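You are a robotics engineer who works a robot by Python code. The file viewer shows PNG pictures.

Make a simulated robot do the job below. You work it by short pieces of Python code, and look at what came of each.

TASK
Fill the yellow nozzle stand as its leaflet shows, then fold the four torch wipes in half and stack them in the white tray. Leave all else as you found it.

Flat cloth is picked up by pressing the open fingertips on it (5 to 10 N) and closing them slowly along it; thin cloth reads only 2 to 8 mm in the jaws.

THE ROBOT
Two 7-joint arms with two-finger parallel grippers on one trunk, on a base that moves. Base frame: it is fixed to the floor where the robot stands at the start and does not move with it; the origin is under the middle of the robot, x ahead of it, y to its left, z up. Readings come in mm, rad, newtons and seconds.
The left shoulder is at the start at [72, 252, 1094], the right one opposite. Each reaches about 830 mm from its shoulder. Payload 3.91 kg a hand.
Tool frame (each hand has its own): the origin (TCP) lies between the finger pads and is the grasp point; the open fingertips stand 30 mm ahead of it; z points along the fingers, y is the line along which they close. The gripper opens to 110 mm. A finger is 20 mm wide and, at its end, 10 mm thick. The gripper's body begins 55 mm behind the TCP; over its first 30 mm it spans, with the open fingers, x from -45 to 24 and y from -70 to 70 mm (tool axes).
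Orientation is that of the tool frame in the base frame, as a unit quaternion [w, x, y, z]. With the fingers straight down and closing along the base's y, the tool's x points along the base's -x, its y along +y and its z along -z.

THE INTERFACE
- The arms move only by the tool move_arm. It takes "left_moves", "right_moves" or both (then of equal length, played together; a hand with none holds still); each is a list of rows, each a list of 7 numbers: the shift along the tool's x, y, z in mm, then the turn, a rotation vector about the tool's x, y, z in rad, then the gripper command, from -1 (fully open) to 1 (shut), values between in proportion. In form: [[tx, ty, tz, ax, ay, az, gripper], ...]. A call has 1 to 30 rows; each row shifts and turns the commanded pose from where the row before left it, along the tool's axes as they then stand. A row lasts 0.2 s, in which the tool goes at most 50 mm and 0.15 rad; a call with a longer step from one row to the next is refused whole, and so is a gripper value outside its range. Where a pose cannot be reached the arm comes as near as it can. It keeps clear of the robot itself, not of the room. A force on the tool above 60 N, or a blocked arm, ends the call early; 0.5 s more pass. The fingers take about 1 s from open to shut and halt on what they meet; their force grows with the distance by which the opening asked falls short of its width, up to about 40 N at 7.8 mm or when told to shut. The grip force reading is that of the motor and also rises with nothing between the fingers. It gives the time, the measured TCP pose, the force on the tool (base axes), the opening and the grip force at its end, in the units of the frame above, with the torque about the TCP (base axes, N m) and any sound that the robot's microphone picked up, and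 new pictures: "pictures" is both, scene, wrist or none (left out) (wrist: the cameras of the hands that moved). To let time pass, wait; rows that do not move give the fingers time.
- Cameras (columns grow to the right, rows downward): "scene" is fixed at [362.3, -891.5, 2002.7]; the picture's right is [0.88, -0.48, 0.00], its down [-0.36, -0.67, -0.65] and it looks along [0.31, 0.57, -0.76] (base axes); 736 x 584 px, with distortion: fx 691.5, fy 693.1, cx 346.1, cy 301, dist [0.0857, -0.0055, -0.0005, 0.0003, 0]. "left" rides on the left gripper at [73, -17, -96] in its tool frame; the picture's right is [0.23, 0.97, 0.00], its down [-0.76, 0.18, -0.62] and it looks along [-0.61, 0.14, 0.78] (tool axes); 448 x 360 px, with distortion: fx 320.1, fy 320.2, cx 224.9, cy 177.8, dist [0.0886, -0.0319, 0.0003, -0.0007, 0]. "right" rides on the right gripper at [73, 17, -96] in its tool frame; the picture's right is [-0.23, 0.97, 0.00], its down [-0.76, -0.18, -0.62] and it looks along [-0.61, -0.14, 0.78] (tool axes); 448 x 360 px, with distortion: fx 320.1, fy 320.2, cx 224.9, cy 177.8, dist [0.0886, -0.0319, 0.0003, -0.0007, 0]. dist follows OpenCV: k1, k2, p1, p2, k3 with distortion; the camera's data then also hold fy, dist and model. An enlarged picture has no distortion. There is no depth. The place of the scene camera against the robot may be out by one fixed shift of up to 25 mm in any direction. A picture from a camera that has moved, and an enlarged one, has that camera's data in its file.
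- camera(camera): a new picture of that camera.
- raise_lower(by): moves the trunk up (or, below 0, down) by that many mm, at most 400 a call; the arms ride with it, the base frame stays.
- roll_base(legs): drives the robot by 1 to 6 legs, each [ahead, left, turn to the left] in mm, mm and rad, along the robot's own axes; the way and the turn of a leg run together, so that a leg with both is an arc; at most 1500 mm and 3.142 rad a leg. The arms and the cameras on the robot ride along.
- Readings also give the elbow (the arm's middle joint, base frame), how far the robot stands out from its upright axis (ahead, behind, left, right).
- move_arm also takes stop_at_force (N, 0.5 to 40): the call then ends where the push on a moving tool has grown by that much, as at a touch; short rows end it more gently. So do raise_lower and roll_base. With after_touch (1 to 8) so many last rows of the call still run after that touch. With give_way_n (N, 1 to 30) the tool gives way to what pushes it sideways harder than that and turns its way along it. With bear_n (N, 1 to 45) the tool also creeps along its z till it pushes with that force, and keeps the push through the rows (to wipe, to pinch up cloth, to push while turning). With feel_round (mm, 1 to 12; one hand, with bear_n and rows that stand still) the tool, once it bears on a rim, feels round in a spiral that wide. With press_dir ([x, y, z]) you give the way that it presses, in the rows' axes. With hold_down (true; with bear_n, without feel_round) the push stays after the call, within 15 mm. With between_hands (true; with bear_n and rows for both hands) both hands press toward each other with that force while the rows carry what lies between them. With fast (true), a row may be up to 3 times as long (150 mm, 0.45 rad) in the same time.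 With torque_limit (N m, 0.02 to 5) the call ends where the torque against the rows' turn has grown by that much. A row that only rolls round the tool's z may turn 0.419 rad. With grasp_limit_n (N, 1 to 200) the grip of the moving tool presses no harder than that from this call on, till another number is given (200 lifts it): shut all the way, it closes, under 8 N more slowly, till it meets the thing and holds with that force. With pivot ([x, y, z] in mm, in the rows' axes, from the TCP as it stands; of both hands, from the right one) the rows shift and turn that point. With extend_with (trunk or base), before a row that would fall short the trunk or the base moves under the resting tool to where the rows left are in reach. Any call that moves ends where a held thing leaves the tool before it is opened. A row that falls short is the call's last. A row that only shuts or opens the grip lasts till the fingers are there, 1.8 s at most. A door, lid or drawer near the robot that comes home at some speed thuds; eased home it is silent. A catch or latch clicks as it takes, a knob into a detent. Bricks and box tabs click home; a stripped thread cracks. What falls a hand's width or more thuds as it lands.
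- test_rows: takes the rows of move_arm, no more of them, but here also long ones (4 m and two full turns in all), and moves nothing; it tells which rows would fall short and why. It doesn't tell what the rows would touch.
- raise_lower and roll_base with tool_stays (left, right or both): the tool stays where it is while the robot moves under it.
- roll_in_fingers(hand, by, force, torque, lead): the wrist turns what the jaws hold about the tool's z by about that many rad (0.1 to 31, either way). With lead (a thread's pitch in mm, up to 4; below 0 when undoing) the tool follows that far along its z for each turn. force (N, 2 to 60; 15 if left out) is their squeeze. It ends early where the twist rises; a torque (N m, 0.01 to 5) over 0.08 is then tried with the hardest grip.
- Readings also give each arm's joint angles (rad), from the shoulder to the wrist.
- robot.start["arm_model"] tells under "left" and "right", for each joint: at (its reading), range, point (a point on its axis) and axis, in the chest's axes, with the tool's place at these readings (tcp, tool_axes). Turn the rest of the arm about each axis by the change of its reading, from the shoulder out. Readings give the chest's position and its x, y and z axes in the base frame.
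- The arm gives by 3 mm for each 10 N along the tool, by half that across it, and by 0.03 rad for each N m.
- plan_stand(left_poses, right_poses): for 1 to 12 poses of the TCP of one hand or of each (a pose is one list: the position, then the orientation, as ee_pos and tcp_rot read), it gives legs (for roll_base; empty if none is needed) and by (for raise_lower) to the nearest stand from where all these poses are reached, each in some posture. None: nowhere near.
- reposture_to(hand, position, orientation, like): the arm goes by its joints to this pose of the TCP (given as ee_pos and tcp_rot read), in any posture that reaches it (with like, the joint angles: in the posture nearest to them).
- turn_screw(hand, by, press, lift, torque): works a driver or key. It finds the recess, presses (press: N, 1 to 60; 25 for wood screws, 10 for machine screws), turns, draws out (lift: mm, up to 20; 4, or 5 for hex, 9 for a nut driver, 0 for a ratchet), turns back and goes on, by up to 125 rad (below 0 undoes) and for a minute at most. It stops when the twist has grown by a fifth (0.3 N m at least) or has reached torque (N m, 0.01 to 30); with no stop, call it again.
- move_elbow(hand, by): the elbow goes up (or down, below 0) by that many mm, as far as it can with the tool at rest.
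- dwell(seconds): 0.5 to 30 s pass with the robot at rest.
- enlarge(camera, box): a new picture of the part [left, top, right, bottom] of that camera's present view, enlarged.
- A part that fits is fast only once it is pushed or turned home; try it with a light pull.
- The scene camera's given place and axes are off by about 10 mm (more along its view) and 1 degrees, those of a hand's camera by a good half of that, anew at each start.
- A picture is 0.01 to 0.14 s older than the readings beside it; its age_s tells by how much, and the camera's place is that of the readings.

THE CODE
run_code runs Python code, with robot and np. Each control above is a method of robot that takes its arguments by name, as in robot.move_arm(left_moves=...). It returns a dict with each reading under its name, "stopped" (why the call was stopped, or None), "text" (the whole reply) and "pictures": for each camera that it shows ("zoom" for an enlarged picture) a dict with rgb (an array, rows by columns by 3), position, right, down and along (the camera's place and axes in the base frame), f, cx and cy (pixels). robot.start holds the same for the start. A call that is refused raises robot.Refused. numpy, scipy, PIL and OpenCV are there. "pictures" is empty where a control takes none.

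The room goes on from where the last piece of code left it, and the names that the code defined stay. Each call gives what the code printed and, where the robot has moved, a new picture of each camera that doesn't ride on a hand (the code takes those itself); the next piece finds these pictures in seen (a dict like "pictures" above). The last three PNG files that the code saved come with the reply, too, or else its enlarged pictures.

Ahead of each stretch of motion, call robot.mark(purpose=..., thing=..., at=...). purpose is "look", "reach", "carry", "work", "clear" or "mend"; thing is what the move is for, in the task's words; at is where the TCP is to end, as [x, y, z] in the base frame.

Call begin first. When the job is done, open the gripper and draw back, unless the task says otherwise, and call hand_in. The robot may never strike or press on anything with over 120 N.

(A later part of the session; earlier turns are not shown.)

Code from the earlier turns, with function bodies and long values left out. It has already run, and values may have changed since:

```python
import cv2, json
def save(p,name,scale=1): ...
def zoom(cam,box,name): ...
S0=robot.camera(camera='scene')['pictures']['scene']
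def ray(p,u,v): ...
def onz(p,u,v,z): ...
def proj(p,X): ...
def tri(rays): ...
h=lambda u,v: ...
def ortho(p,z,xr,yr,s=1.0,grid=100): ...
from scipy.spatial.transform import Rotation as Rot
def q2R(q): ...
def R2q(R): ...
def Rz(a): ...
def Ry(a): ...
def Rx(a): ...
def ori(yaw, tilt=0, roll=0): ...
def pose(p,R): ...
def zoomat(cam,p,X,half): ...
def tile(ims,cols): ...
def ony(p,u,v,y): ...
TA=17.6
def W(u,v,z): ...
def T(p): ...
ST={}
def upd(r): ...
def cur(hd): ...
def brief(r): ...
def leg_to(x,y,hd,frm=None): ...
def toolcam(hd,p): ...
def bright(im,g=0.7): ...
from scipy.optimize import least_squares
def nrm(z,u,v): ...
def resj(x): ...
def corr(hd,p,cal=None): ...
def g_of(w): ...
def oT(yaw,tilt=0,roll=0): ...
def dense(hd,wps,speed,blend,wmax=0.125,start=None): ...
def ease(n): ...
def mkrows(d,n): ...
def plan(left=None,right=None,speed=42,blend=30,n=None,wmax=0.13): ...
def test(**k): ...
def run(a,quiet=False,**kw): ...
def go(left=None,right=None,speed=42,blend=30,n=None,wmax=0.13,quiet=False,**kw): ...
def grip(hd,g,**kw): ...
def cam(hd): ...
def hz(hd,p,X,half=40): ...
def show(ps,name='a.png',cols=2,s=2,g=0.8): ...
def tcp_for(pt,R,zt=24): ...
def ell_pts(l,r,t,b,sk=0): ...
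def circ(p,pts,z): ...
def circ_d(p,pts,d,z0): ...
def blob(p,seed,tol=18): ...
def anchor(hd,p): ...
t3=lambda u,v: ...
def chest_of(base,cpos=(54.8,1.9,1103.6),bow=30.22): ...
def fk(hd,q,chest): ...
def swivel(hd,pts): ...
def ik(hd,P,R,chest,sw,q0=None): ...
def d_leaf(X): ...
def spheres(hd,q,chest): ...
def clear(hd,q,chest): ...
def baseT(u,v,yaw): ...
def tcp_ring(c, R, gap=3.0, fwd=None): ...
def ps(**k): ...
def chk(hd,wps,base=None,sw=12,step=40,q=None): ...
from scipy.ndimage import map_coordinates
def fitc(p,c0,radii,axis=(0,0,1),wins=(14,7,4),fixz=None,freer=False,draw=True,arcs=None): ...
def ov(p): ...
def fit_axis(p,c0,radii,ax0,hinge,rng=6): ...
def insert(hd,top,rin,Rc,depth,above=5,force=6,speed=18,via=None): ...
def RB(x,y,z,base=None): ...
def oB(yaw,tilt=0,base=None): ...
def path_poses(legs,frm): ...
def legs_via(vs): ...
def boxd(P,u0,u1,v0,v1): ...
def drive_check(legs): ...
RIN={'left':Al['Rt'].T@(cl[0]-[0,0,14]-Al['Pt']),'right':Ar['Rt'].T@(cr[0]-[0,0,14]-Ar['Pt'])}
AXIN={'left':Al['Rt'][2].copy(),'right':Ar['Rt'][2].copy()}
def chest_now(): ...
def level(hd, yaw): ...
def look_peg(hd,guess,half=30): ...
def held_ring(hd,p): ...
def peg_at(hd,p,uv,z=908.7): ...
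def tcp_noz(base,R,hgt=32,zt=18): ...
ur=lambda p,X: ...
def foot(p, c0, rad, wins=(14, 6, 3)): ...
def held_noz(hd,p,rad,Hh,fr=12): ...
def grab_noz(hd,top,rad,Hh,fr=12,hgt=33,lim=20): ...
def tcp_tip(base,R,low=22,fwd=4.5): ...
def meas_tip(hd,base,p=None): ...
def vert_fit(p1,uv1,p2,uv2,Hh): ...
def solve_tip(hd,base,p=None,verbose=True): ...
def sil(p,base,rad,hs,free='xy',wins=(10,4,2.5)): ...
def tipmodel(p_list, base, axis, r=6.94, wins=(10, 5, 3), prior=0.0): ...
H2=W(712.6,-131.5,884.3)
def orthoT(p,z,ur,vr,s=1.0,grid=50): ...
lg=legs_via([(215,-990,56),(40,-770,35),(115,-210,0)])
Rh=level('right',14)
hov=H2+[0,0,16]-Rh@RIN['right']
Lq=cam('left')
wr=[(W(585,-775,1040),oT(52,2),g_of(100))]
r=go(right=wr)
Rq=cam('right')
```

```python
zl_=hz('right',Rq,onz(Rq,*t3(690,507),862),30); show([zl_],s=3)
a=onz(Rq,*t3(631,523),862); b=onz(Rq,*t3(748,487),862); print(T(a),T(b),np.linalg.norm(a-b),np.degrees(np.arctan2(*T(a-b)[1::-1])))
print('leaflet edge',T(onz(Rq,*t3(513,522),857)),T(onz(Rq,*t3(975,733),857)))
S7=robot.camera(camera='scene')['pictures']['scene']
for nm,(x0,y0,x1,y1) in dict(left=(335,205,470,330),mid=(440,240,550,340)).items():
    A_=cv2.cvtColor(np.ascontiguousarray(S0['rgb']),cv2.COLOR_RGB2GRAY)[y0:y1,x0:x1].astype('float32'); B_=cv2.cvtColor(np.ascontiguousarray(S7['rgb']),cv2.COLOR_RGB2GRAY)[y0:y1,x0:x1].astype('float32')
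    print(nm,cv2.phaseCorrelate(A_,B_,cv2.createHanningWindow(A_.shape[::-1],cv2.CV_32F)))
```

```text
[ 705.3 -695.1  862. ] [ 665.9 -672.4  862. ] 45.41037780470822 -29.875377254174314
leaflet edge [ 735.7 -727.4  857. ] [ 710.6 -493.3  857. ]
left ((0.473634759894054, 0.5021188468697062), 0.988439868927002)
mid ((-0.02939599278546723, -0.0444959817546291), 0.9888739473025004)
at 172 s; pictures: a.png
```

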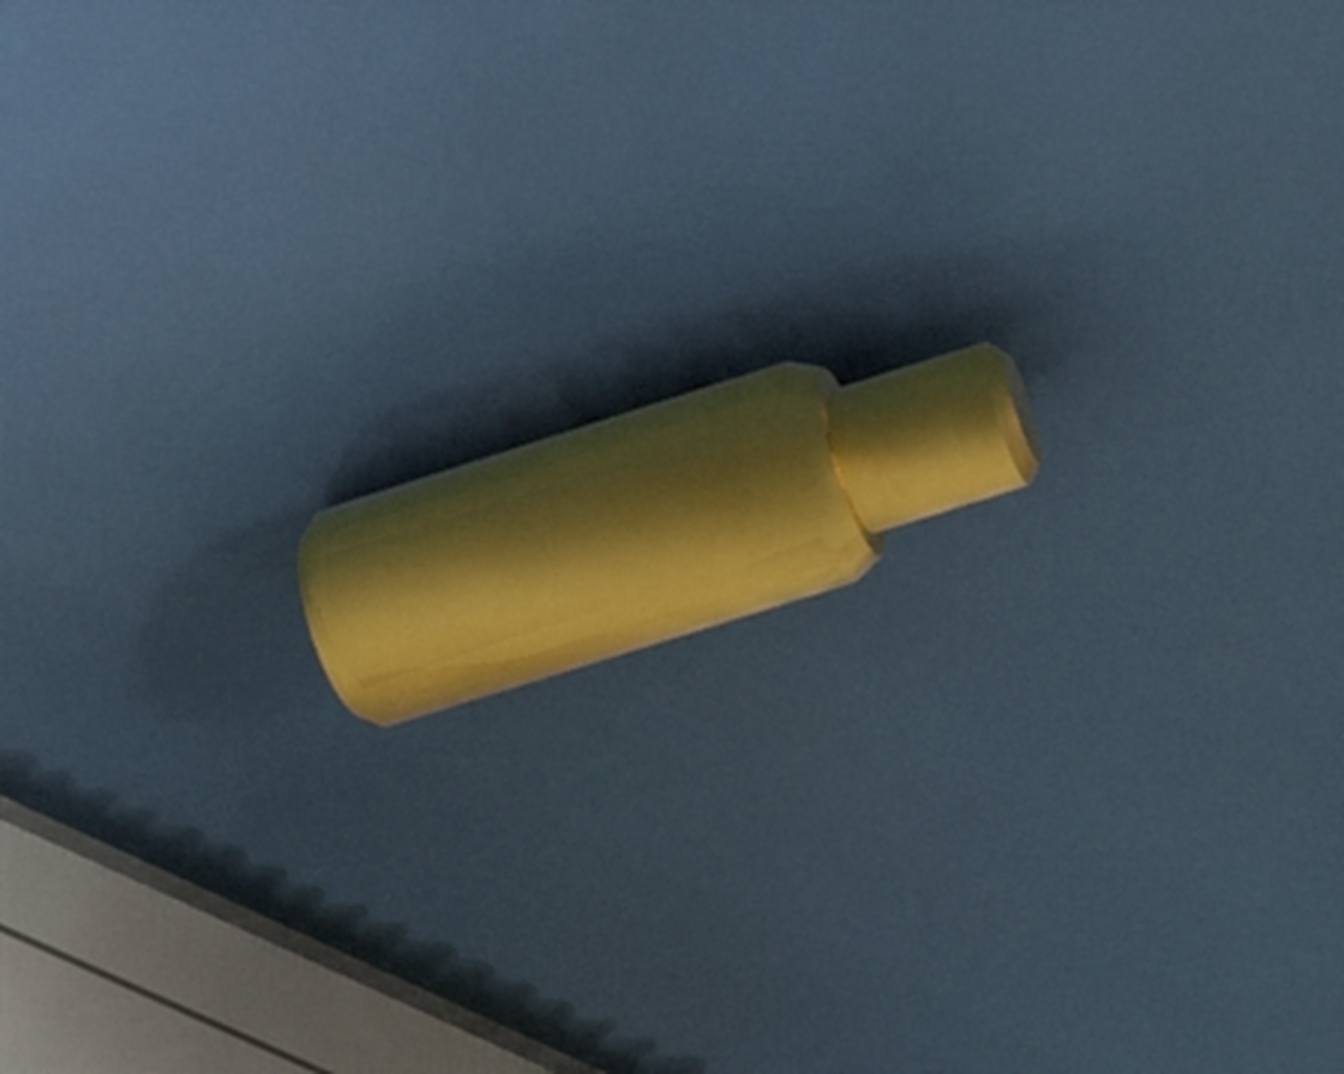

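```python
tb=onz(zl_,*t3(340,618),862); ts=onz(zl_,*t3(1018,415),862); yawt=np.degrees(np.arctan2(*T(tb-ts)[1::-1])); print(T(tb),T(ts),np.linalg.norm(tb-ts),yawt)
def tcp_lying(tb,dirv,R,ztab,s_fwd=11,gap=0.8):
    fc=R@np.array([-9.7,0,30.]); lc=R@np.array([9.7,0,30.]); P=tb-dirv*s_fwd-fc; P[2]=ztab+gap-lc[2]; return P
dv=(tb-ts)/np.linalg.norm(tb-ts); R6=oT(yawt,35); g6=tcp_lying(tb,dv,R6,855); R7=oT(38-180,-55)
c=chest_of(baseT(115,-225,0)); q=ST['right_joint angles']
for P_,R_ in[(g6+[0,0,60]-dv*25,R6),(g6,R6),(W(620,-400,990),oT(-85,-10)),(H2+[0,0,25]-R7@np.array([-15,0,38]),R7),(H2+[0,0,-10]-R7@np.array([-15,0,38]),R7)]:
    q,e=ik('right',P_,R_,c,-5,q); print(T(P_),round(e),clear('right',q,c),np.round(q,2).tolist())
lg=legs_via([(40,-770,35),(115,-225,0)]); print(np.round(lg,2),drive_check(lg))
robot.mark(purpose='mend',thing='dropped brass tip',at=[float(x) for x in g6])
r=upd(robot.roll_base(legs=lg)); brief(r); print(T([*r['robot x, y, heading'][:2],0]),np.degrees(r['robot x, y, heading'][2])-TA)
zoom('scene',[380,400,520,510],'a.png');
```

```text
[ 704.  -694.7  862. ] [ 666.2 -672.6  862. ] 43.8309825484724 -30.406530382558227
[ 651.2 -663.8  945.9] 0 (90, 414, 97) [1.88, 1.29, -1.3, 2.01, -2.17, 1.46, -1.89]
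[ 672.8 -676.4  885.9] 0 (42, 392, 37) [1.64, 1.24, -1.18, 1.9, -2.29, 1.35, -1.91]
[ 620. -400.  990.] 0 (111, 390, 146) [2.18, 0.75, -1.43, 1.8, -1.37, 1.61, -0.59]
[ 694.9 -145.4  943.4] 0 (85, 369, 85) [1.97, 0.3, -1.54, 1.77, -2.49, 0.98, 1.05]
[ 694.9 -145.4  908.4] 0 (73, 369, 50) [1.91, 0.29, -1.58, 1.75, -2.57, 0.94, 1.09]
[[ 39.  301.2  -0.4]
 [239.1 505.   -0.6]] {'table': 120, 'leg': 91, 'cab': 65, 'leaf': 217, 'wall': 247}
t 179.9 stopped: None base [184.9, -179.8, 0.292]
left T [ 525.   -30.8 1010.2] F [0.1, 0.0, -0.3] open 68.4 gf 0.1 elbowT [ 419.9  259.3 1179.9] q [2.47, 0.87, -1.65, 2.18, -1.25, 1.61, -1.97]
right T [ 506.1 -403.2 1040.2] F [-0.2, 0.0, -0.3] open 99.9 gf 0.1 elbowT [ 438.6 -694.1 1153. ] q [2.29, 0.78, -1.33, 2.2, -1.26, 1.79, -1.59]
  > stops so far: 1
[ 121.9 -227.3    0. ] -0.8696323821799652
at 180 s; pictures: scene, a.png
```

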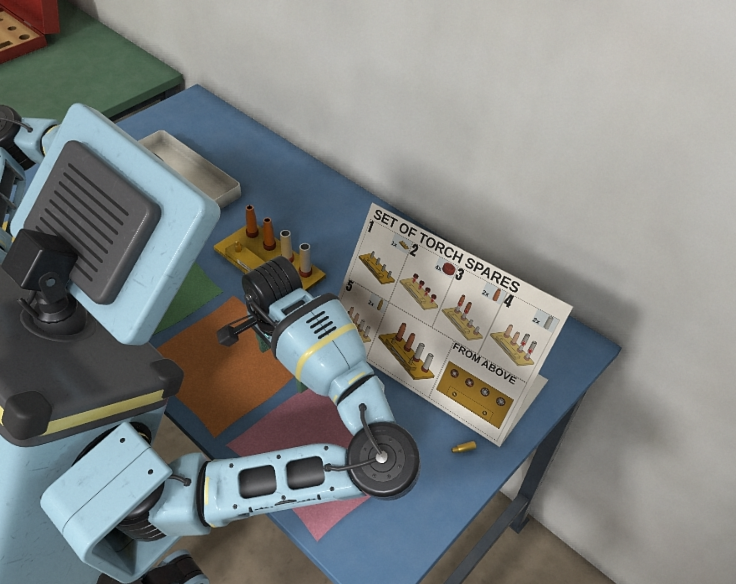

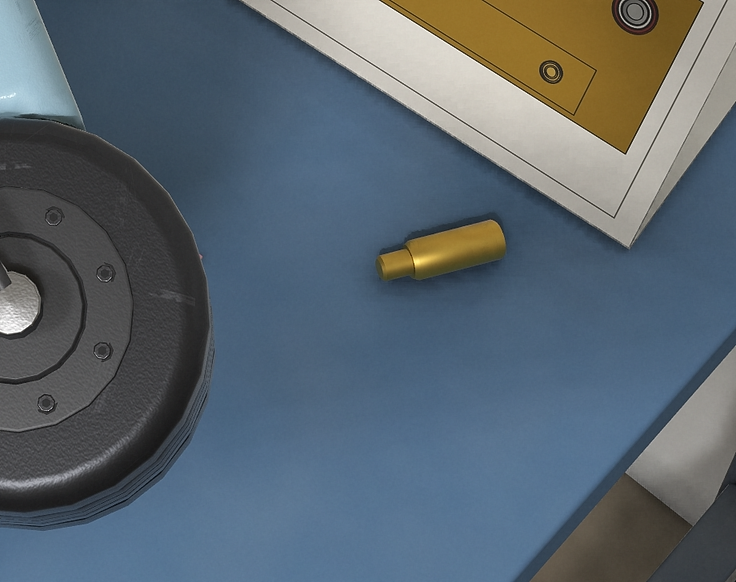

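```python
print(ST['text'] if 'text' in ST else ST.keys())
p=robot.camera(camera='scene')
from PIL import Image
Image.fromarray(p['pictures']['scene']['rgb']).resize((1472,1168),Image.LANCZOS).save('/tmp/s.png')
```

```text
dict_keys(['stopped', 'time', 'left_ee_pos', 'left_tcp_rot', 'left_force', 'left_wrist_torque', 'left_opening', 'left_gripper_force', 'left_joint angles', 'left_elbow', 'right_ee_pos', 'right_tcp_rot', 'right_force', 'right_wrist_torque', 'right_opening', 'right_gripper_force', 'right_joint angles', 'right_elbow', 'trunk travel left (down, up)', 'robot x, y, heading', 'stands out', 'chest position', 'chest axes', 'arm_model', "left joints allow a turn about the tool's z of", 'left_mean force', 'right_mean force', 'stopped in row 12 (left hand)', 'cut short', "right joints allow a turn about the tool's z of", 'stopped in row 11 (left hand)', 'stopped in row 8 (left hand)', 'stopped in row 8 (right hand)', 'stopped in row 5 (right hand)', 'stops so far', 'stopped in leg 2', 'stopped in leg 1'])
at 180 s; pictures: s.png
```

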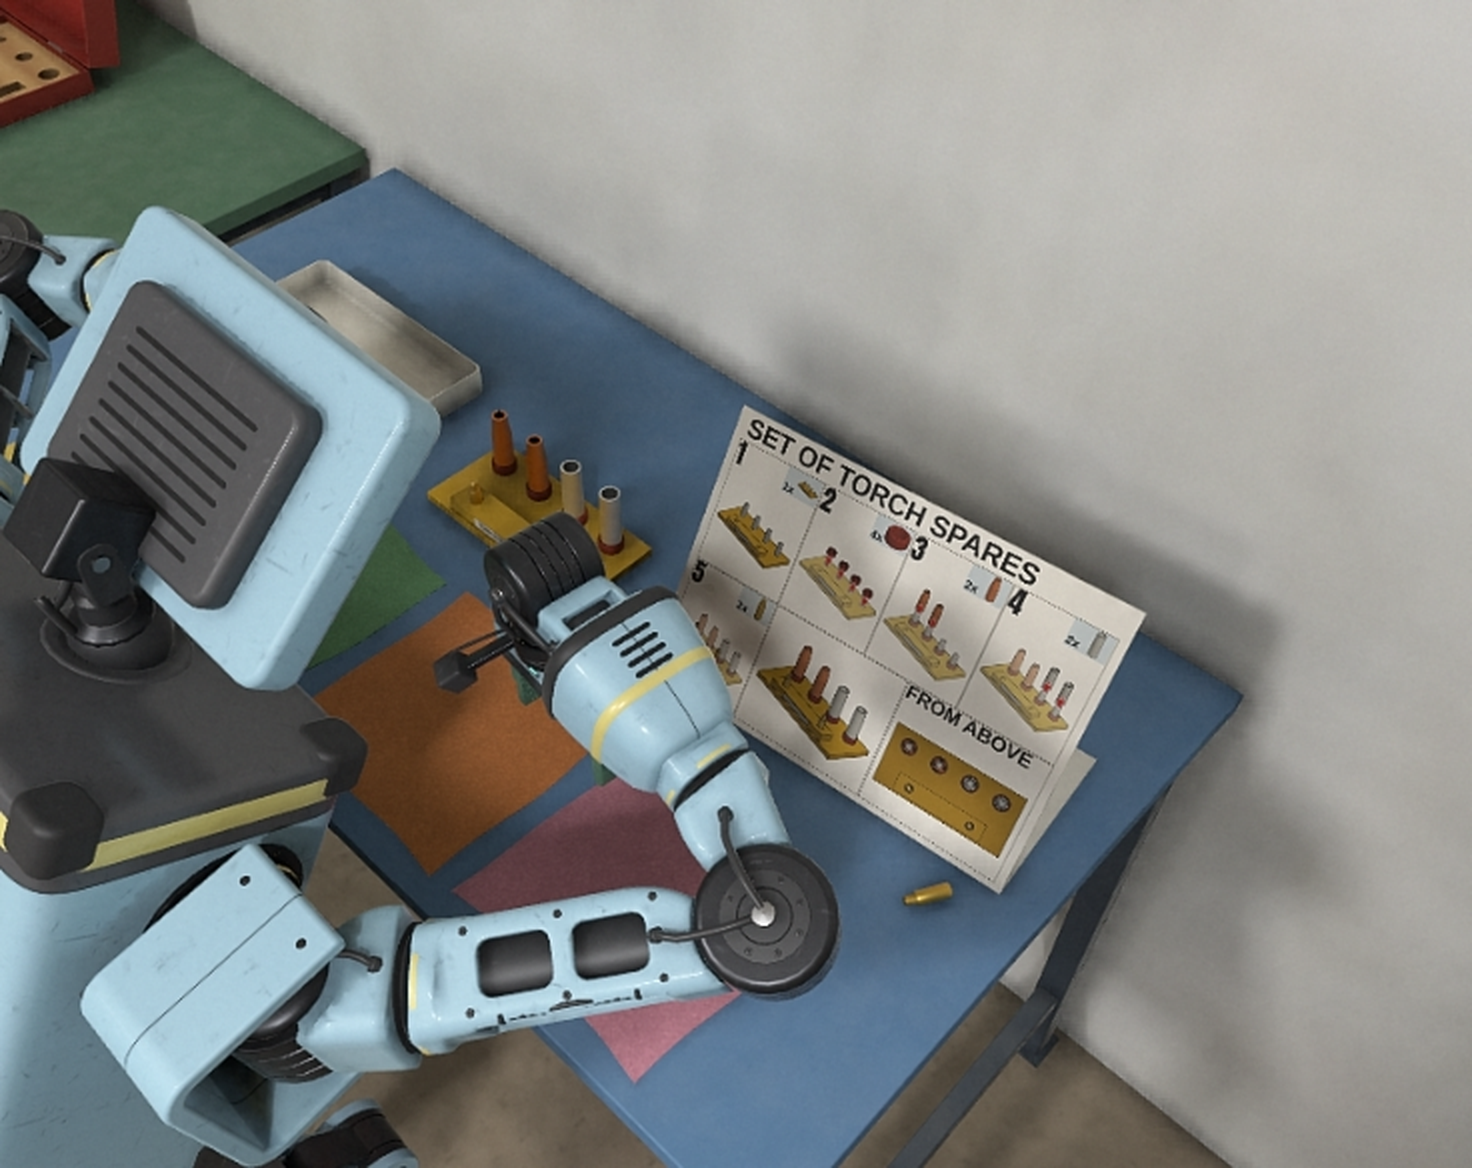

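```python
print(T(tb),T(ts),dv,T(g6))
```

```text
[ 704.  -694.7  862. ] [ 666.2 -672.6  862. ] [ 1.  -0.2  0. ] [ 672.8 -676.4  885.9]
at 180 s; pictures: none, as the robot has not moved
```

```python
pre=g6+np.array([0,0,55])-dv*22
wps=[(W(560,-590,1010),oT(-22,18),g_of(60)),(pre,R6,g_of(40))]
chk('right',wps,None,12,80); test(right=wps)
```

```text
[ 506.1 -403.2 1040.2] 0 (241, 525, 187) [2.64, 0.79, -1.72, 2.2, -1.16, 1.55, -1.68]
[ 524.5 -466.9 1029.9] 0 (225, 517, 187) [2.75, 0.96, -1.89, 2.24, -1.28, 1.52, -1.74]
[ 542.9 -530.6 1019.6] 0 (210, 509, 176) [2.91, 1.09, -2.13, 2.24, -1.4, 1.46, -1.81]
[ 565.2 -590.3 1005.9] 0 (189, 496, 161) [2.92, 1.23, -2.19, 2.21, -1.59, 1.46, -1.86]
[ 608.4 -628.9  974.3] 0 (139, 458, 128) [2.9, 1.22, -2.34, 2.13, -1.82, 1.31, -1.81]
[ 653.8 -665.3  940.9] 0 (86, 411, 92) [2.63, 1.23, -2.2, 2.02, -2.08, 1.24, -1.74]
10 rows: every row is in reach
at 180 s; pictures: scene
```

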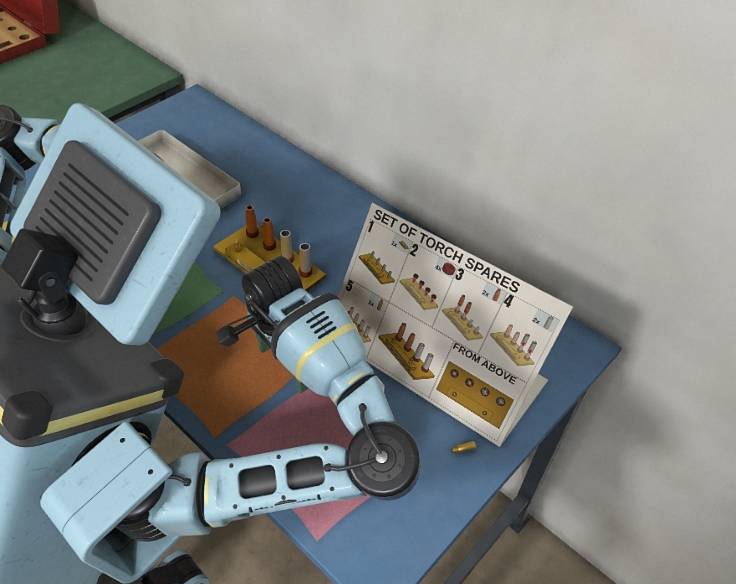

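```python
robot.mark(purpose='mend',thing='dropped brass tip',at=[float(x) for x in g6])
pre=g6+np.array([0,0,70])-dv*15
go(right=[(W(570,-590,1015),oT(-22,10),g_of(60)),(pre,oT(yawt,22),g_of(44))])
pa=cam('right'); za=hz('right',pa,(tb+ts)/2,50); show([pa,za])
print(proj(pa,np.array([tb,ts]))*2,proj(za,np.array([tb,ts]))*2)
```

```text
t 182.4 stopped: None base [185.0, -179.6, 0.292]
left T [ 525.   -30.  1010.1] F [0.3, 0.0, -0.1] open 68.4 gf 0.1 elbowT [ 419.9  259.3 1179.9] q [2.47, 0.87, -1.65, 2.18, -1.25, 1.61, -1.97]
right T [ 661.2 -668.3  955.4] F [-0.1, 1.3, -1.0] open 44.8 gf 0.0 elbowT [ 331.7 -779.9 1098. ] q [2.09, 1.21, -1.45, 1.82, -1.89, 1.52, -2.02]
  > right joints allow a turn about the tool's z of: [5.061, -0.873]
  > stops so far: 1
[[449.7 193.1]
 [416.   80.6]] [[503.8 535.5]
 [383.2 137.8]]
at 182 s; pictures: scene, a.png
```

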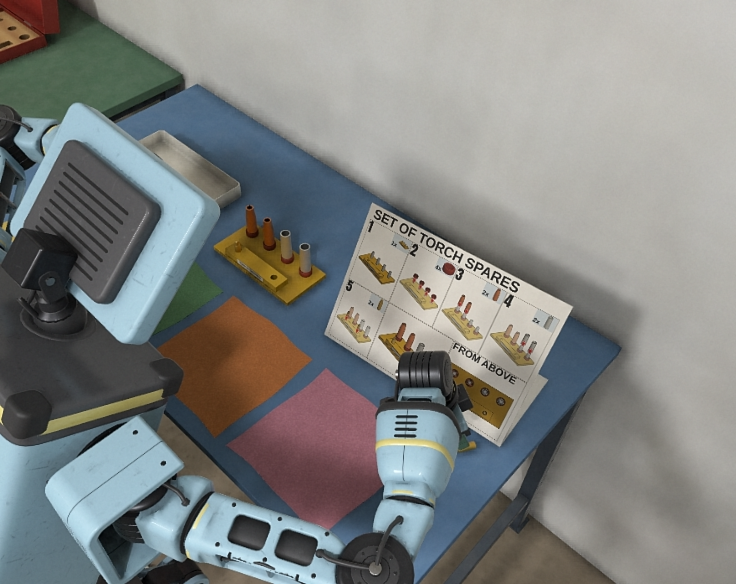

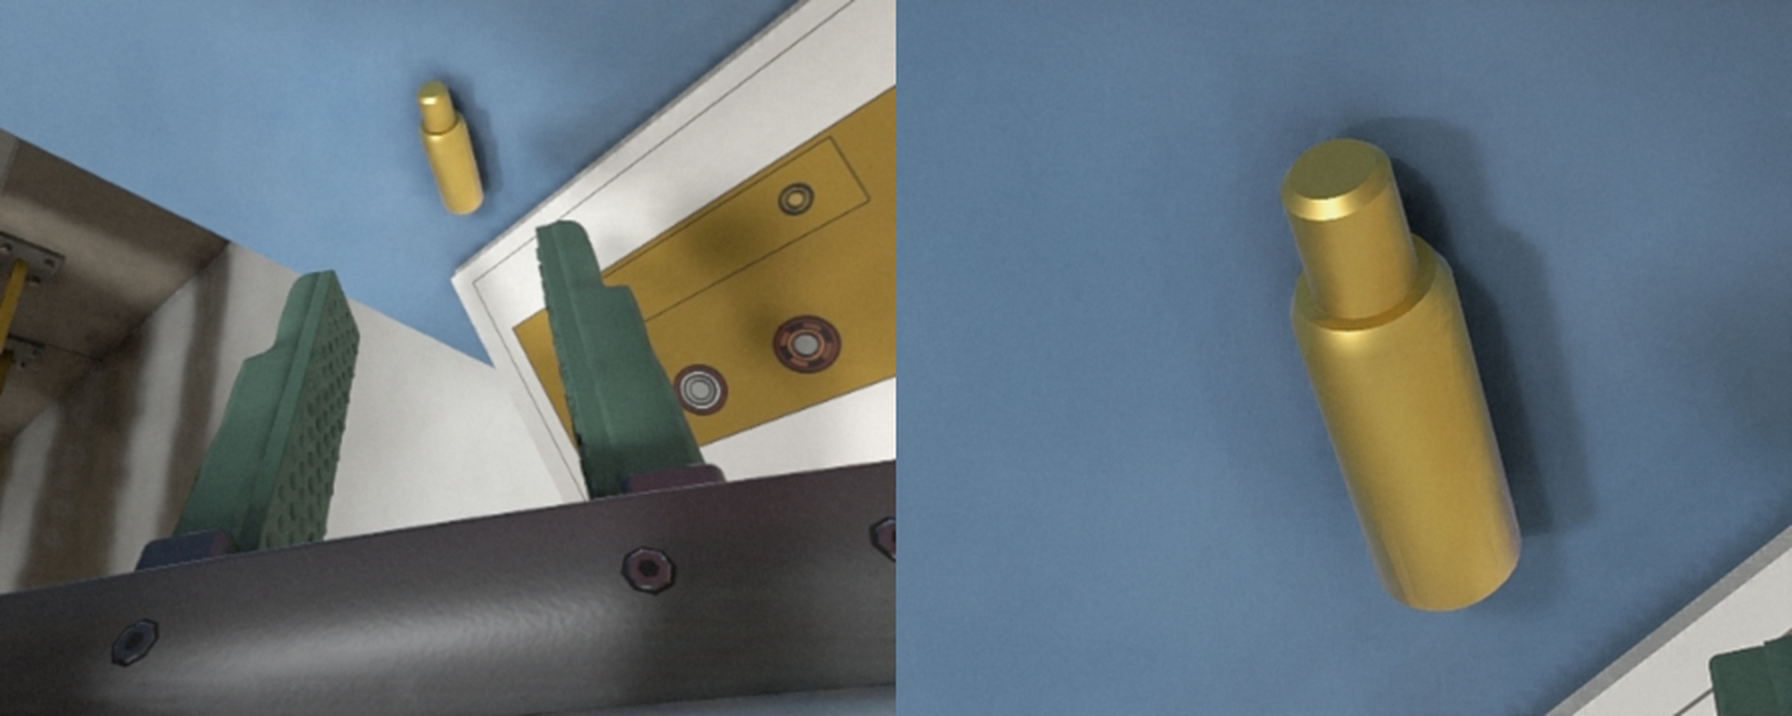

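```python
def tipfit(p,top,ax,horiz=False,wins=(20,8,4,2.5),parts=('flat','stub','body','end'),srange=(15,41),mask=None):
    # top: centre of the stub's flat; ax: unit vector from stub end to thick end
    im=cv2.GaussianBlur(np.ascontiguousarray(p['rgb']).astype('float32'),(0,0),0.9); o=np.asarray(p['position']); H,Wd=im.shape[:2]
    ax=ax/np.linalg.norm(ax); f1=np.cross(ax,[0,0,1.]) if abs(ax[2])<.9 else np.cross(ax,[0,1.,0]); f1/=np.linalg.norm(f1); f2=np.cross(ax,f1)
    def un(x):
        a=ax+x[3]*f1+(0 if horiz else x[4])*f2; return x[:3],a/np.linalg.norm(a)
    def pts(x):
        t,a=un(x); d=o-t; dp=d-(d@a)*a; L=np.linalg.norm(dp); e1=dp/L; e2=np.cross(a,e1); X=[];Tn=[]
        def circ(s,r,th):
            for q in th: X.append(t+a*s+r*(np.cos(q)*e1+np.sin(q)*e2)); Tn.append(-np.sin(q)*e1+np.cos(q)*e2)
        def side(ss,r):
            b=np.arccos(r/L)
            for sg in(1,-1):
                for s in ss: X.append(t+a*s+r*(np.cos(b)*e1+sg*np.sin(b)*e2)); Tn.append(a)
        if 'flat' in parts: circ(0,3.52,np.linspace(0,2*np.pi,30,endpoint=False))
        if 'stub' in parts: side(np.linspace(2,7,6),4.5)
        if 'body' in parts: side(np.linspace(*srange,20),6.95)
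        if 'end' in parts: circ(43,6.95,np.linspace(-1.2,1.2,20))
        return np.array(X),np.array(Tn)
    x=np.r_[top,0,0]
    for w in wins:
        X,Tn=pts(x); uv=proj(p,X); t=proj(p,X+.1*Tn)-uv; t/=np.linalg.norm(t,axis=1)[:,None]; n=np.c_[-t[:,1],t[:,0]]; s=np.arange(-w,w+.01,.25); Q=uv[:,None]+s[None,:,None]*n[:,None]
        V=np.stack([map_coordinates(im[...,k],[Q[...,1],Q[...,0]],order=1,mode='nearest') for k in range(3)],-1); G=np.linalg.norm(V[:,4:]-V[:,:-4],axis=2)*np.exp(-0.5*(s[2:-2]/(1.2*w))**2); E=uv+s[2:-2][G.argmax(1)][:,None]*n
        ok=np.ones(len(X),bool) if mask is None else mask(uv)
        sol=least_squares(lambda y:np.r_[((proj(p,pts(y)[0])-E)*n).sum(1)[ok],y[3:]*1e-2],x,loss='cauchy',f_scale=max(w/5,.6)); x=sol.x
    ov_=p['ov']=np.ascontiguousarray(p['rgb']).copy()
    for u,v in proj(p,pts(x)[0]):
        if 0<=u<Wd-1 and 0<=v<H-1: ov_[int(round(v)),int(round(u))]=(255,0,0)
    t,a=un(x); return t,a,int((np.abs(sol.fun[:-2])<1).sum()),int(ok.sum())
t0=onz(za,*h(1333-896,170),862); b0=onz(za,*h(1453-896,555),862); print(T(t0),T(b0),np.linalg.norm(t0-b0))
t1,a1,ni,nn=tipfit(za,t0,(b0-t0),horiz=True,wins=(10,5,2.5)); print(T(t1),T(t1+44*a1),np.degrees(np.arctan2(a1[1],a1[0]))-TA,ni,nn)
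show([dict(rgb=za['ov'])],s=3)
```

```text
[ 671.1 -671.7  862. ] [ 709.4 -693.1  862. ] 43.860534999243285
[ 670.5 -671.3  862.9] [ 708.8 -693.   862.9] -29.58795577979422 85 102
at 182 s; pictures: a.png
```

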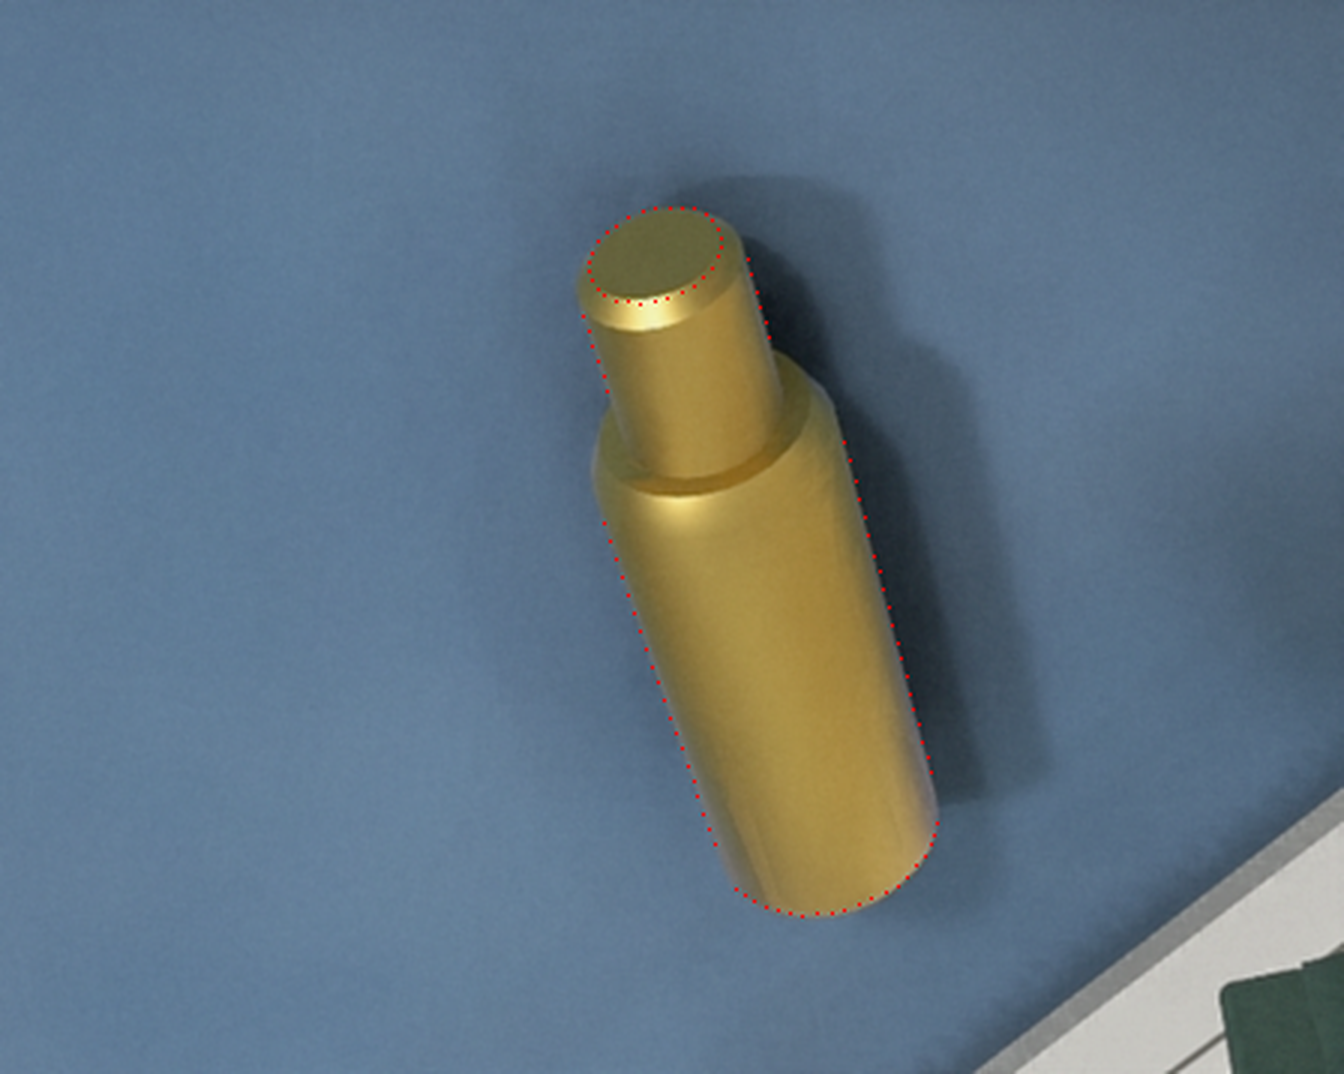

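```python
dv=a1.copy(); tb=t1+44*a1; ts=t1.copy(); yawt=np.degrees(np.arctan2(a1[1],a1[0]))-TA
R6=oT(yawt,35); g6=tcp_lying(tb,dv,R6,855.9,s_fwd=11.5,gap=0.8); print(T(g6))
go(right=[(g6+[0,0,28]-dv*4,R6,g_of(34)),(g6+[0,0,6],R6,g_of(32))],speed=25,blend=12)
pa=cam('right'); za=hz('right',pa,(tb+ts)/2,75); 
t2,a2,ni,nn=tipfit(za,ts,dv,horiz=True,wins=(14,6,2.5)); print(T(t2),T(t2+44*a2),np.degrees(np.arctan2(a2[1],a2[0]))-TA,ni,nn)
show([pa,dict(rgb=za['ov'])])
```

```text
[ 676.9 -674.9  886.8]
t 183.9 stopped: None base [185.0, -179.6, 0.292]
left T [ 525.1  -29.9 1010.1] F [0.3, -0.1, -0.1] open 68.4 gf 0.0 elbowT [ 419.9  259.3 1179.9] q [2.47, 0.87, -1.65, 2.18, -1.25, 1.61, -1.97]
right T [ 676.9 -674.2  893.3] F [0.1, 1.3, -1.0] open 31.9 gf 0.0 elbowT [ 320.7 -784.6 1074.9] q [1.94, 1.24, -1.52, 1.91, -2.24, 1.27, -1.86]
  > right joints allow a turn about the tool's z of: [5.585, -1.222]
  > stops so far: 1
[ 669.5 -670.9  861.3] [ 707.8 -692.5  861.3] -29.432230309256546 85 102
at 184 s; pictures: scene, a.png
```

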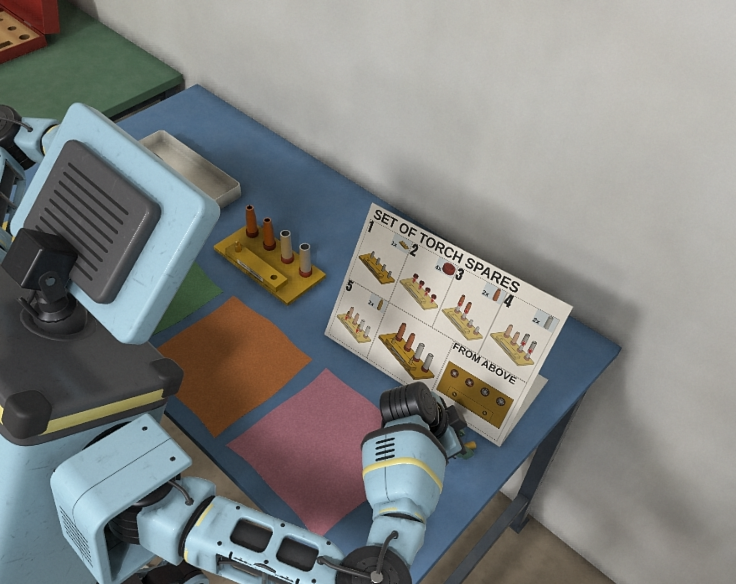

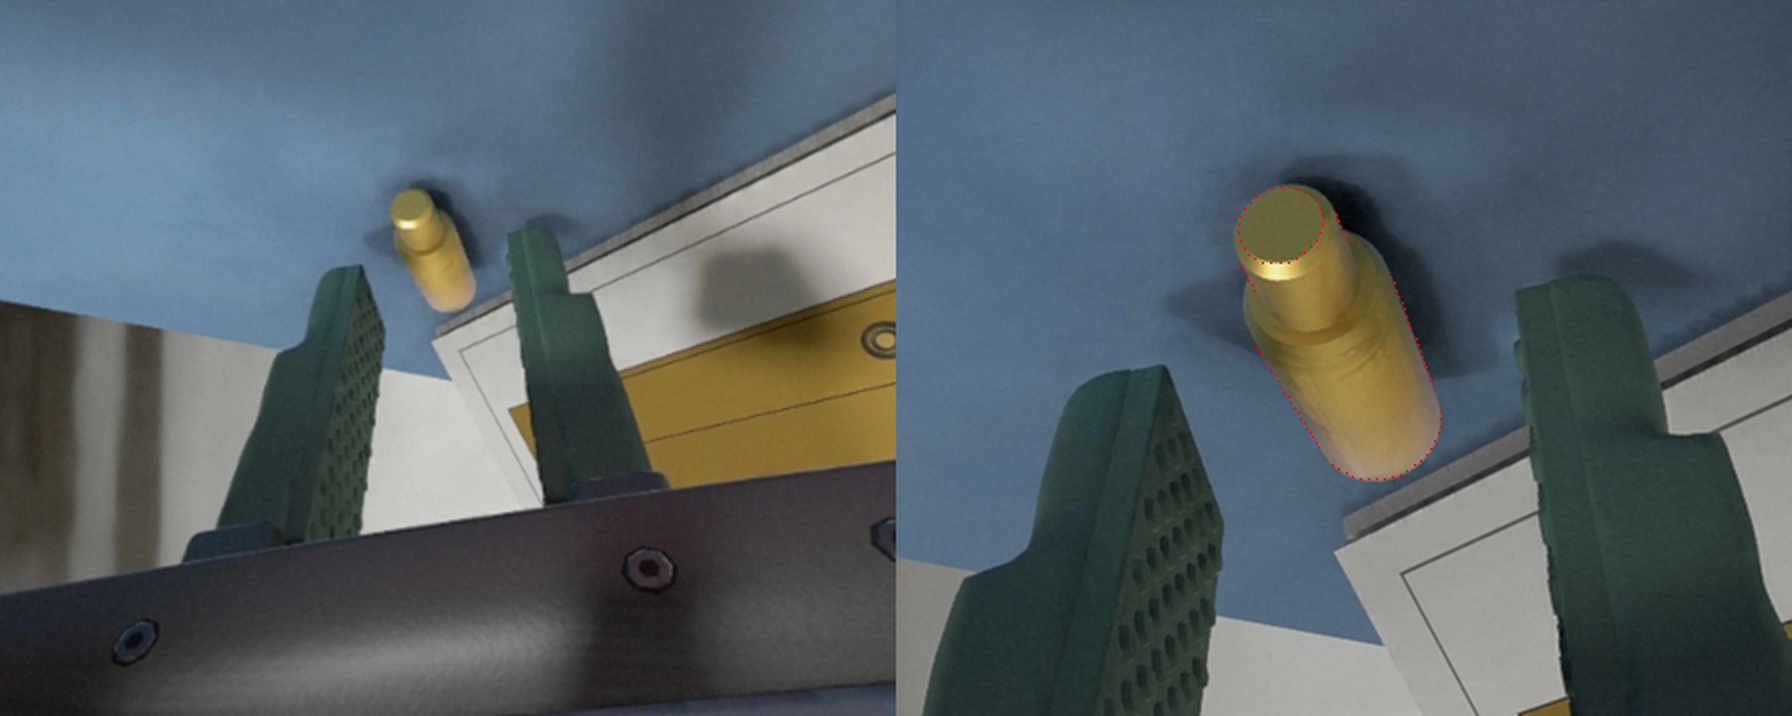

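```python
dv=a2.copy(); ts=t2.copy(); tb=t2+44*a2
g6=tcp_lying(tb,dv,R6,854.3,s_fwd=11.5,gap=0.3); print(T(g6))
r=go(right=[(g6,R6,g_of(26))],n=3,stop_at_force=4)
pa=cam('right'); za=hz('right',pa,(tb+ts)/2,75); 
t2,a2,ni,nn=tipfit(za,ts,dv,horiz=True,wins=(8,4,2.5)); print(T(t2),T(t2+44*a2),ni,nn)
print('lowest corner z',(pa['Pt']+pa['Rt']@np.array([9.7,0,30]))[2],'tip centre in tool',pa['Rt'].T@(t2+25*a2-pa['Pt']))
show([pa,dict(rgb=za['ov'])])
```

```text
[ 675.9 -674.4  884.7]
t 184.8 stopped: None base [185.0, -179.6, 0.292]
left T [ 525.   -29.9 1010.1] F [0.1, 0.0, -0.2] open 68.4 gf 0.0 elbowT [ 419.9  259.3 1179.9] q [2.47, 0.87, -1.65, 2.18, -1.25, 1.61, -1.97]
right T [ 675.6 -675.2  884.3] F [0.3, 1.7, -1.1] open 26.2 gf 0.1 elbowT [ 319.8 -784.4 1073.1] q [1.92, 1.24, -1.53, 1.91, -2.26, 1.26, -1.84]
  > right joints allow a turn about the tool's z of: [5.585, -1.222]
  > stops so far: 1
[ 669.5 -670.8  861.1] [ 707.7 -692.5  861.1] 79 102
lowest corner z 853.9234070537599 tip centre in tool [-1.   0.9 28.8]
at 185 s; pictures: scene, a.png
```

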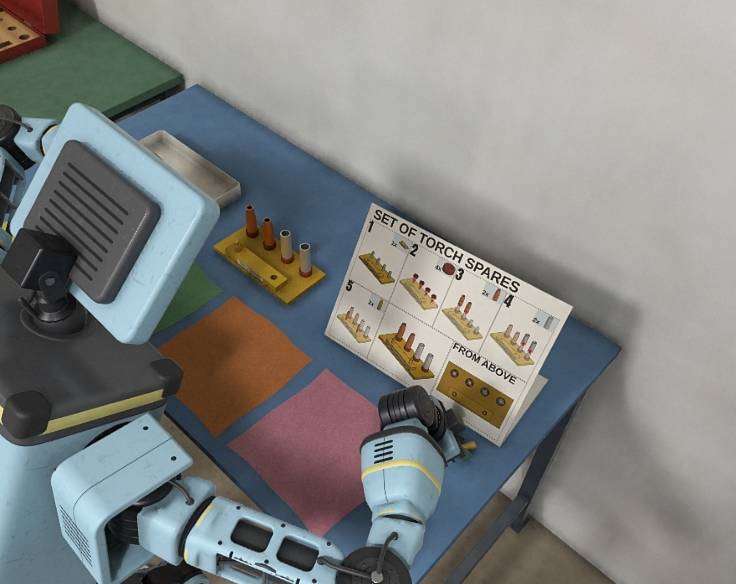

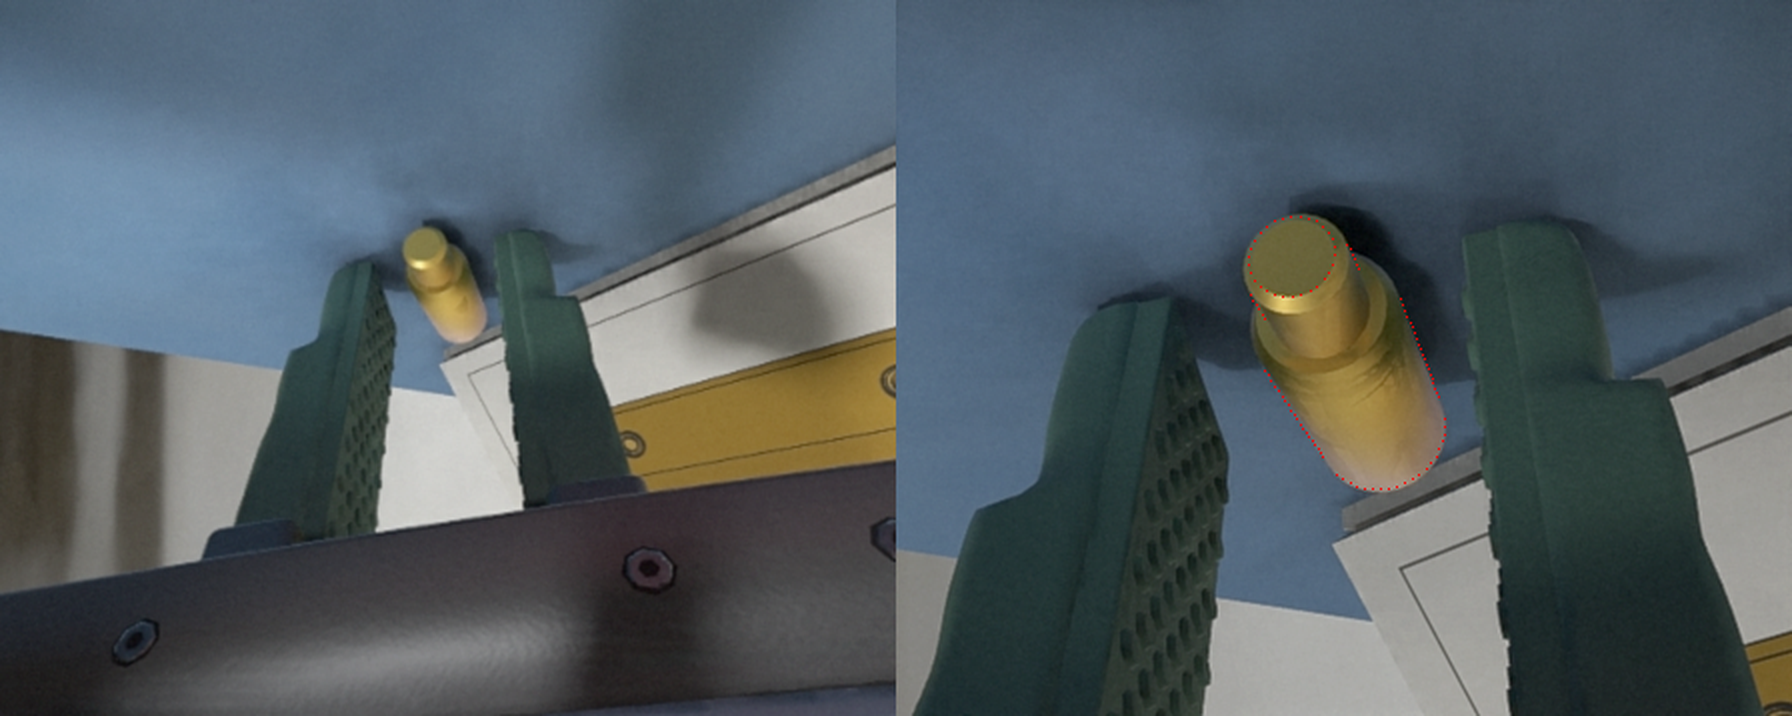

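```python
r=grip('right',1.0,grasp_limit_n=25)
if not r['stopped'] and 9<r['right_opening']<16:
    r=go(right=[(cur('right')[0]+[0,0,25]-dv*12,R6,1.0)],n=3)
pa=cam('right'); Xs=pa['Pt']+pa['Rt']@(R6.T@(t2-g6)); za=hz('right',pa,Xs+20*dv,70)
t3_,a3,ni,nn=tipfit(za,Xs,dv,horiz=False,wins=(10,5,2.5)); print(ni,nn)
print('top in tool',pa['Rt'].T@(t3_-pa['Pt']),'axis in tool',pa['Rt'].T@a3,'expected',R6.T@(t2-g6),R6.T@dv)
show([pa,dict(rgb=za['ov'])])
```

```text
t 186.0 stopped: None base [185.0, -179.6, 0.292]
left T [ 525.   -29.9 1010.1] F [0.2, 0.1, -0.1] open 68.4 gf 0.1 elbowT [ 419.9  259.3 1179.9] q [2.47, 0.87, -1.65, 2.18, -1.25, 1.61, -1.97]
right T [ 676.1 -674.3  884.3] F [0.3, 1.2, -1.5] open 12.5 gf 23.8 elbowT [ 322.1 -783.9 1072.2] q [1.92, 1.24, -1.53, 1.91, -2.26, 1.27, -1.84]
  > right joints allow a turn about the tool's z of: [5.585, -1.222]
  > stops so far: 1
t 186.9 stopped: None base [185.0, -179.6, 0.292]
left T [ 525.   -29.9 1010.1] F [0.3, 0.0, -0.2] open 68.4 gf 0.0 elbowT [ 419.9  259.3 1179.9] q [2.47, 0.87, -1.65, 2.18, -1.25, 1.61, -1.97]
right T [ 664.9 -668.   909.4] F [-0.3, 1.2, -1.7] open 12.5 gf 23.7 elbowT [ 314.9 -787.  1078.9] q [1.95, 1.26, -1.5, 1.97, -2.22, 1.33, -1.85]
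  > right joints allow a turn about the tool's z of: [4.887, -1.222]
  > stops so far: 1
77 102
top in tool [19.2  0.2 15.1] axis in tool [-0.8  0.   0.6] expected [19.7 -0.1 15.1] [-0.8  0.   0.6]
at 187 s; pictures: scene, a.png
```

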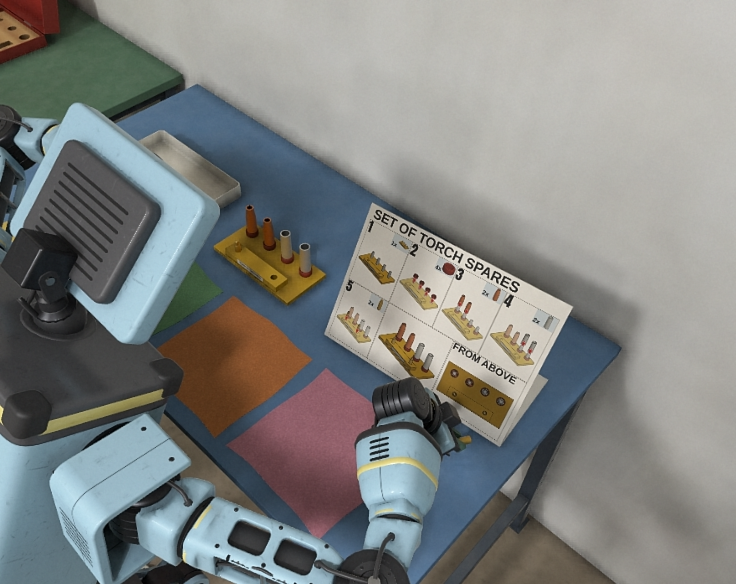

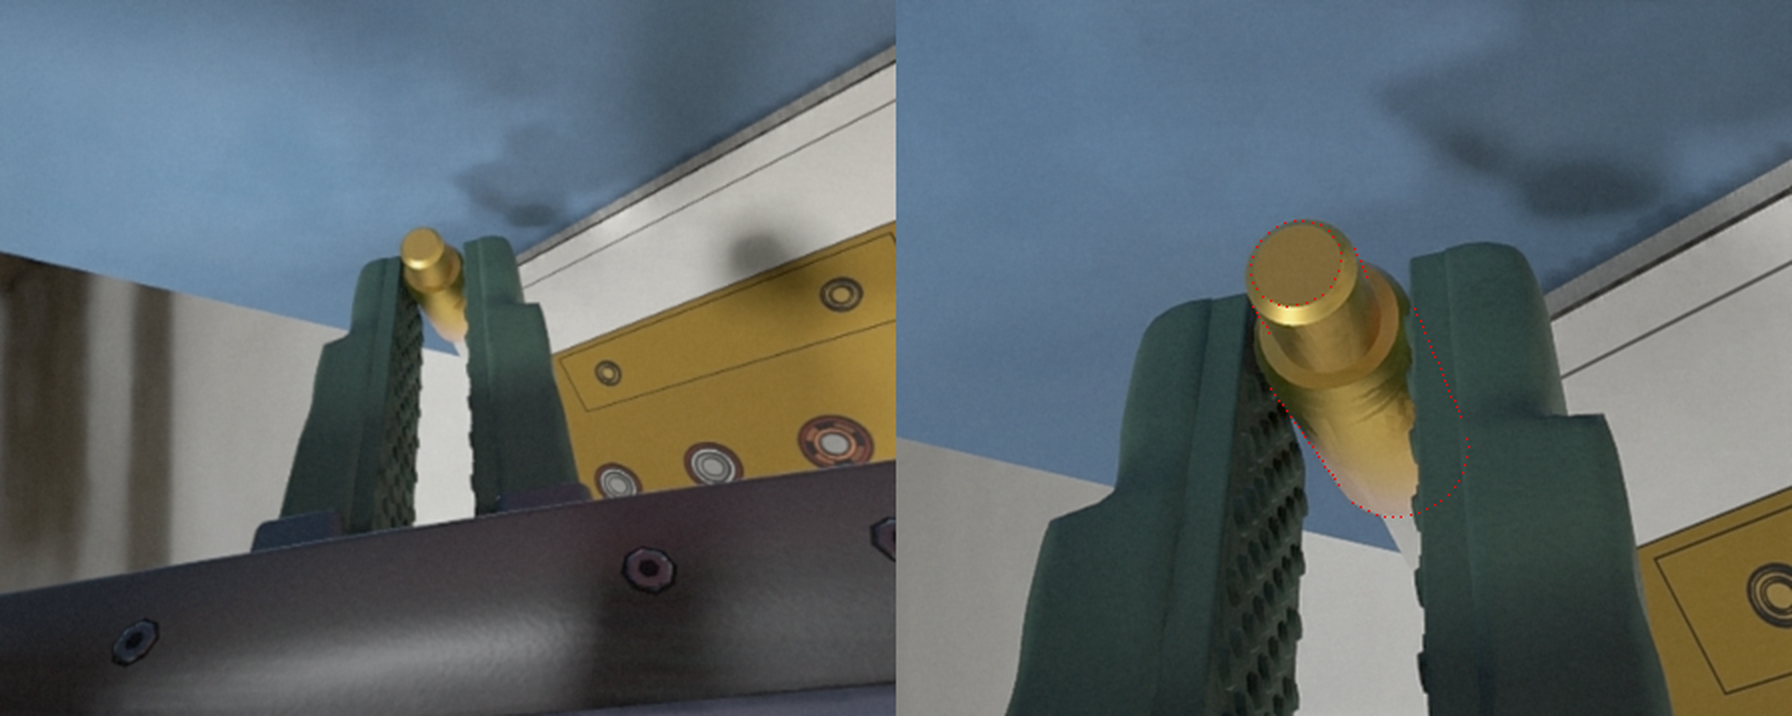

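```python
np.set_printoptions(precision=2,suppress=True)
TOPIN=pa['Rt'].T@(t3_-pa['Pt']); AXT=pa['Rt'].T@a3; print(TOPIN,AXT,R6.T@dv)
AXT=(AXT+R6.T@dv); AXT/=np.linalg.norm(AXT); rin=TOPIN+44*AXT
R7=oT(38-180,-55); w=R7@AXT; R7=Rot.from_rotvec(np.cross(w,[0,0,-1.])).as_matrix()@R7; print(R7@AXT,rin)
P7=H2+[0,0,30]-R7@rin; print(T(P7))
wps=[(W(620,-570,955),oT(-50,18)),(W(610,-400,975),oT(-88,-12)),(W(640,-230,975),oT(-128,-45)),(P7,R7)]
chk('right',wps,None,12,40); test(right=wps)
```

```text
[19.21  0.22 15.13] [-0.82  0.01  0.57] [-0.82  0.    0.57]
[ 0. -0. -1.] [-16.93   0.55  40.21]
[ 694.   -145.68  951.14]
[ 664.93 -668.03  909.4 ] 0 (60, 400, 60) [2.47, 1.22, -2.1, 1.97, -2.14, 1.19, -1.74]
[ 640.45 -614.61  934.25] 0 (90, 411, 88) [2.52, 1.11, -2.06, 2.0, -1.9, 1.39, -1.52]
[ 620.09 -561.72  955.47] 0 (114, 414, 111) [2.53, 1.0, -1.98, 1.99, -1.66, 1.51, -1.29]
[ 616.53 -510.95  961.95] 0 (116, 407, 119) [2.51, 0.91, -1.92, 1.94, -1.48, 1.49, -1.06]
[ 613.54 -460.25  967.91] 0 (114, 402, 125) [2.48, 0.84, -1.88, 1.9, -1.34, 1.43, -0.84]
[ 610.8  -409.63  973.75] 0 (112, 400, 130) [2.46, 0.78, -1.85, 1.88, -1.23, 1.33, -0.62]
[ 616.79 -361.54  975.  ] 0 (109, 400, 130) [2.44, 0.74, -1.83, 1.91, -1.25, 1.14, -0.37]
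[ 625.15 -314.15  975.  ] 0 (97, 403, 128) [2.41, 0.7, -1.81, 1.95, -1.39, 0.95, -0.06]
[ 633.51 -266.76  975.  ] 0 (96, 408, 125) [2.36, 0.63, -1.79, 1.99, -1.66, 0.8, 0.37]
[ 650.36 -214.27  970.37] 0 (94, 407, 116) [2.3, 0.5, -1.78, 1.98, -2.06, 0.77, 0.88]
[ 694.   -145.68  951.14] 0 (87, 370, 93) [2.2, 0.26, -1.8, 1.78, -2.45, 0.84, 1.3]
21 rows: every row is in reach
at 187 s; pictures: scene
```

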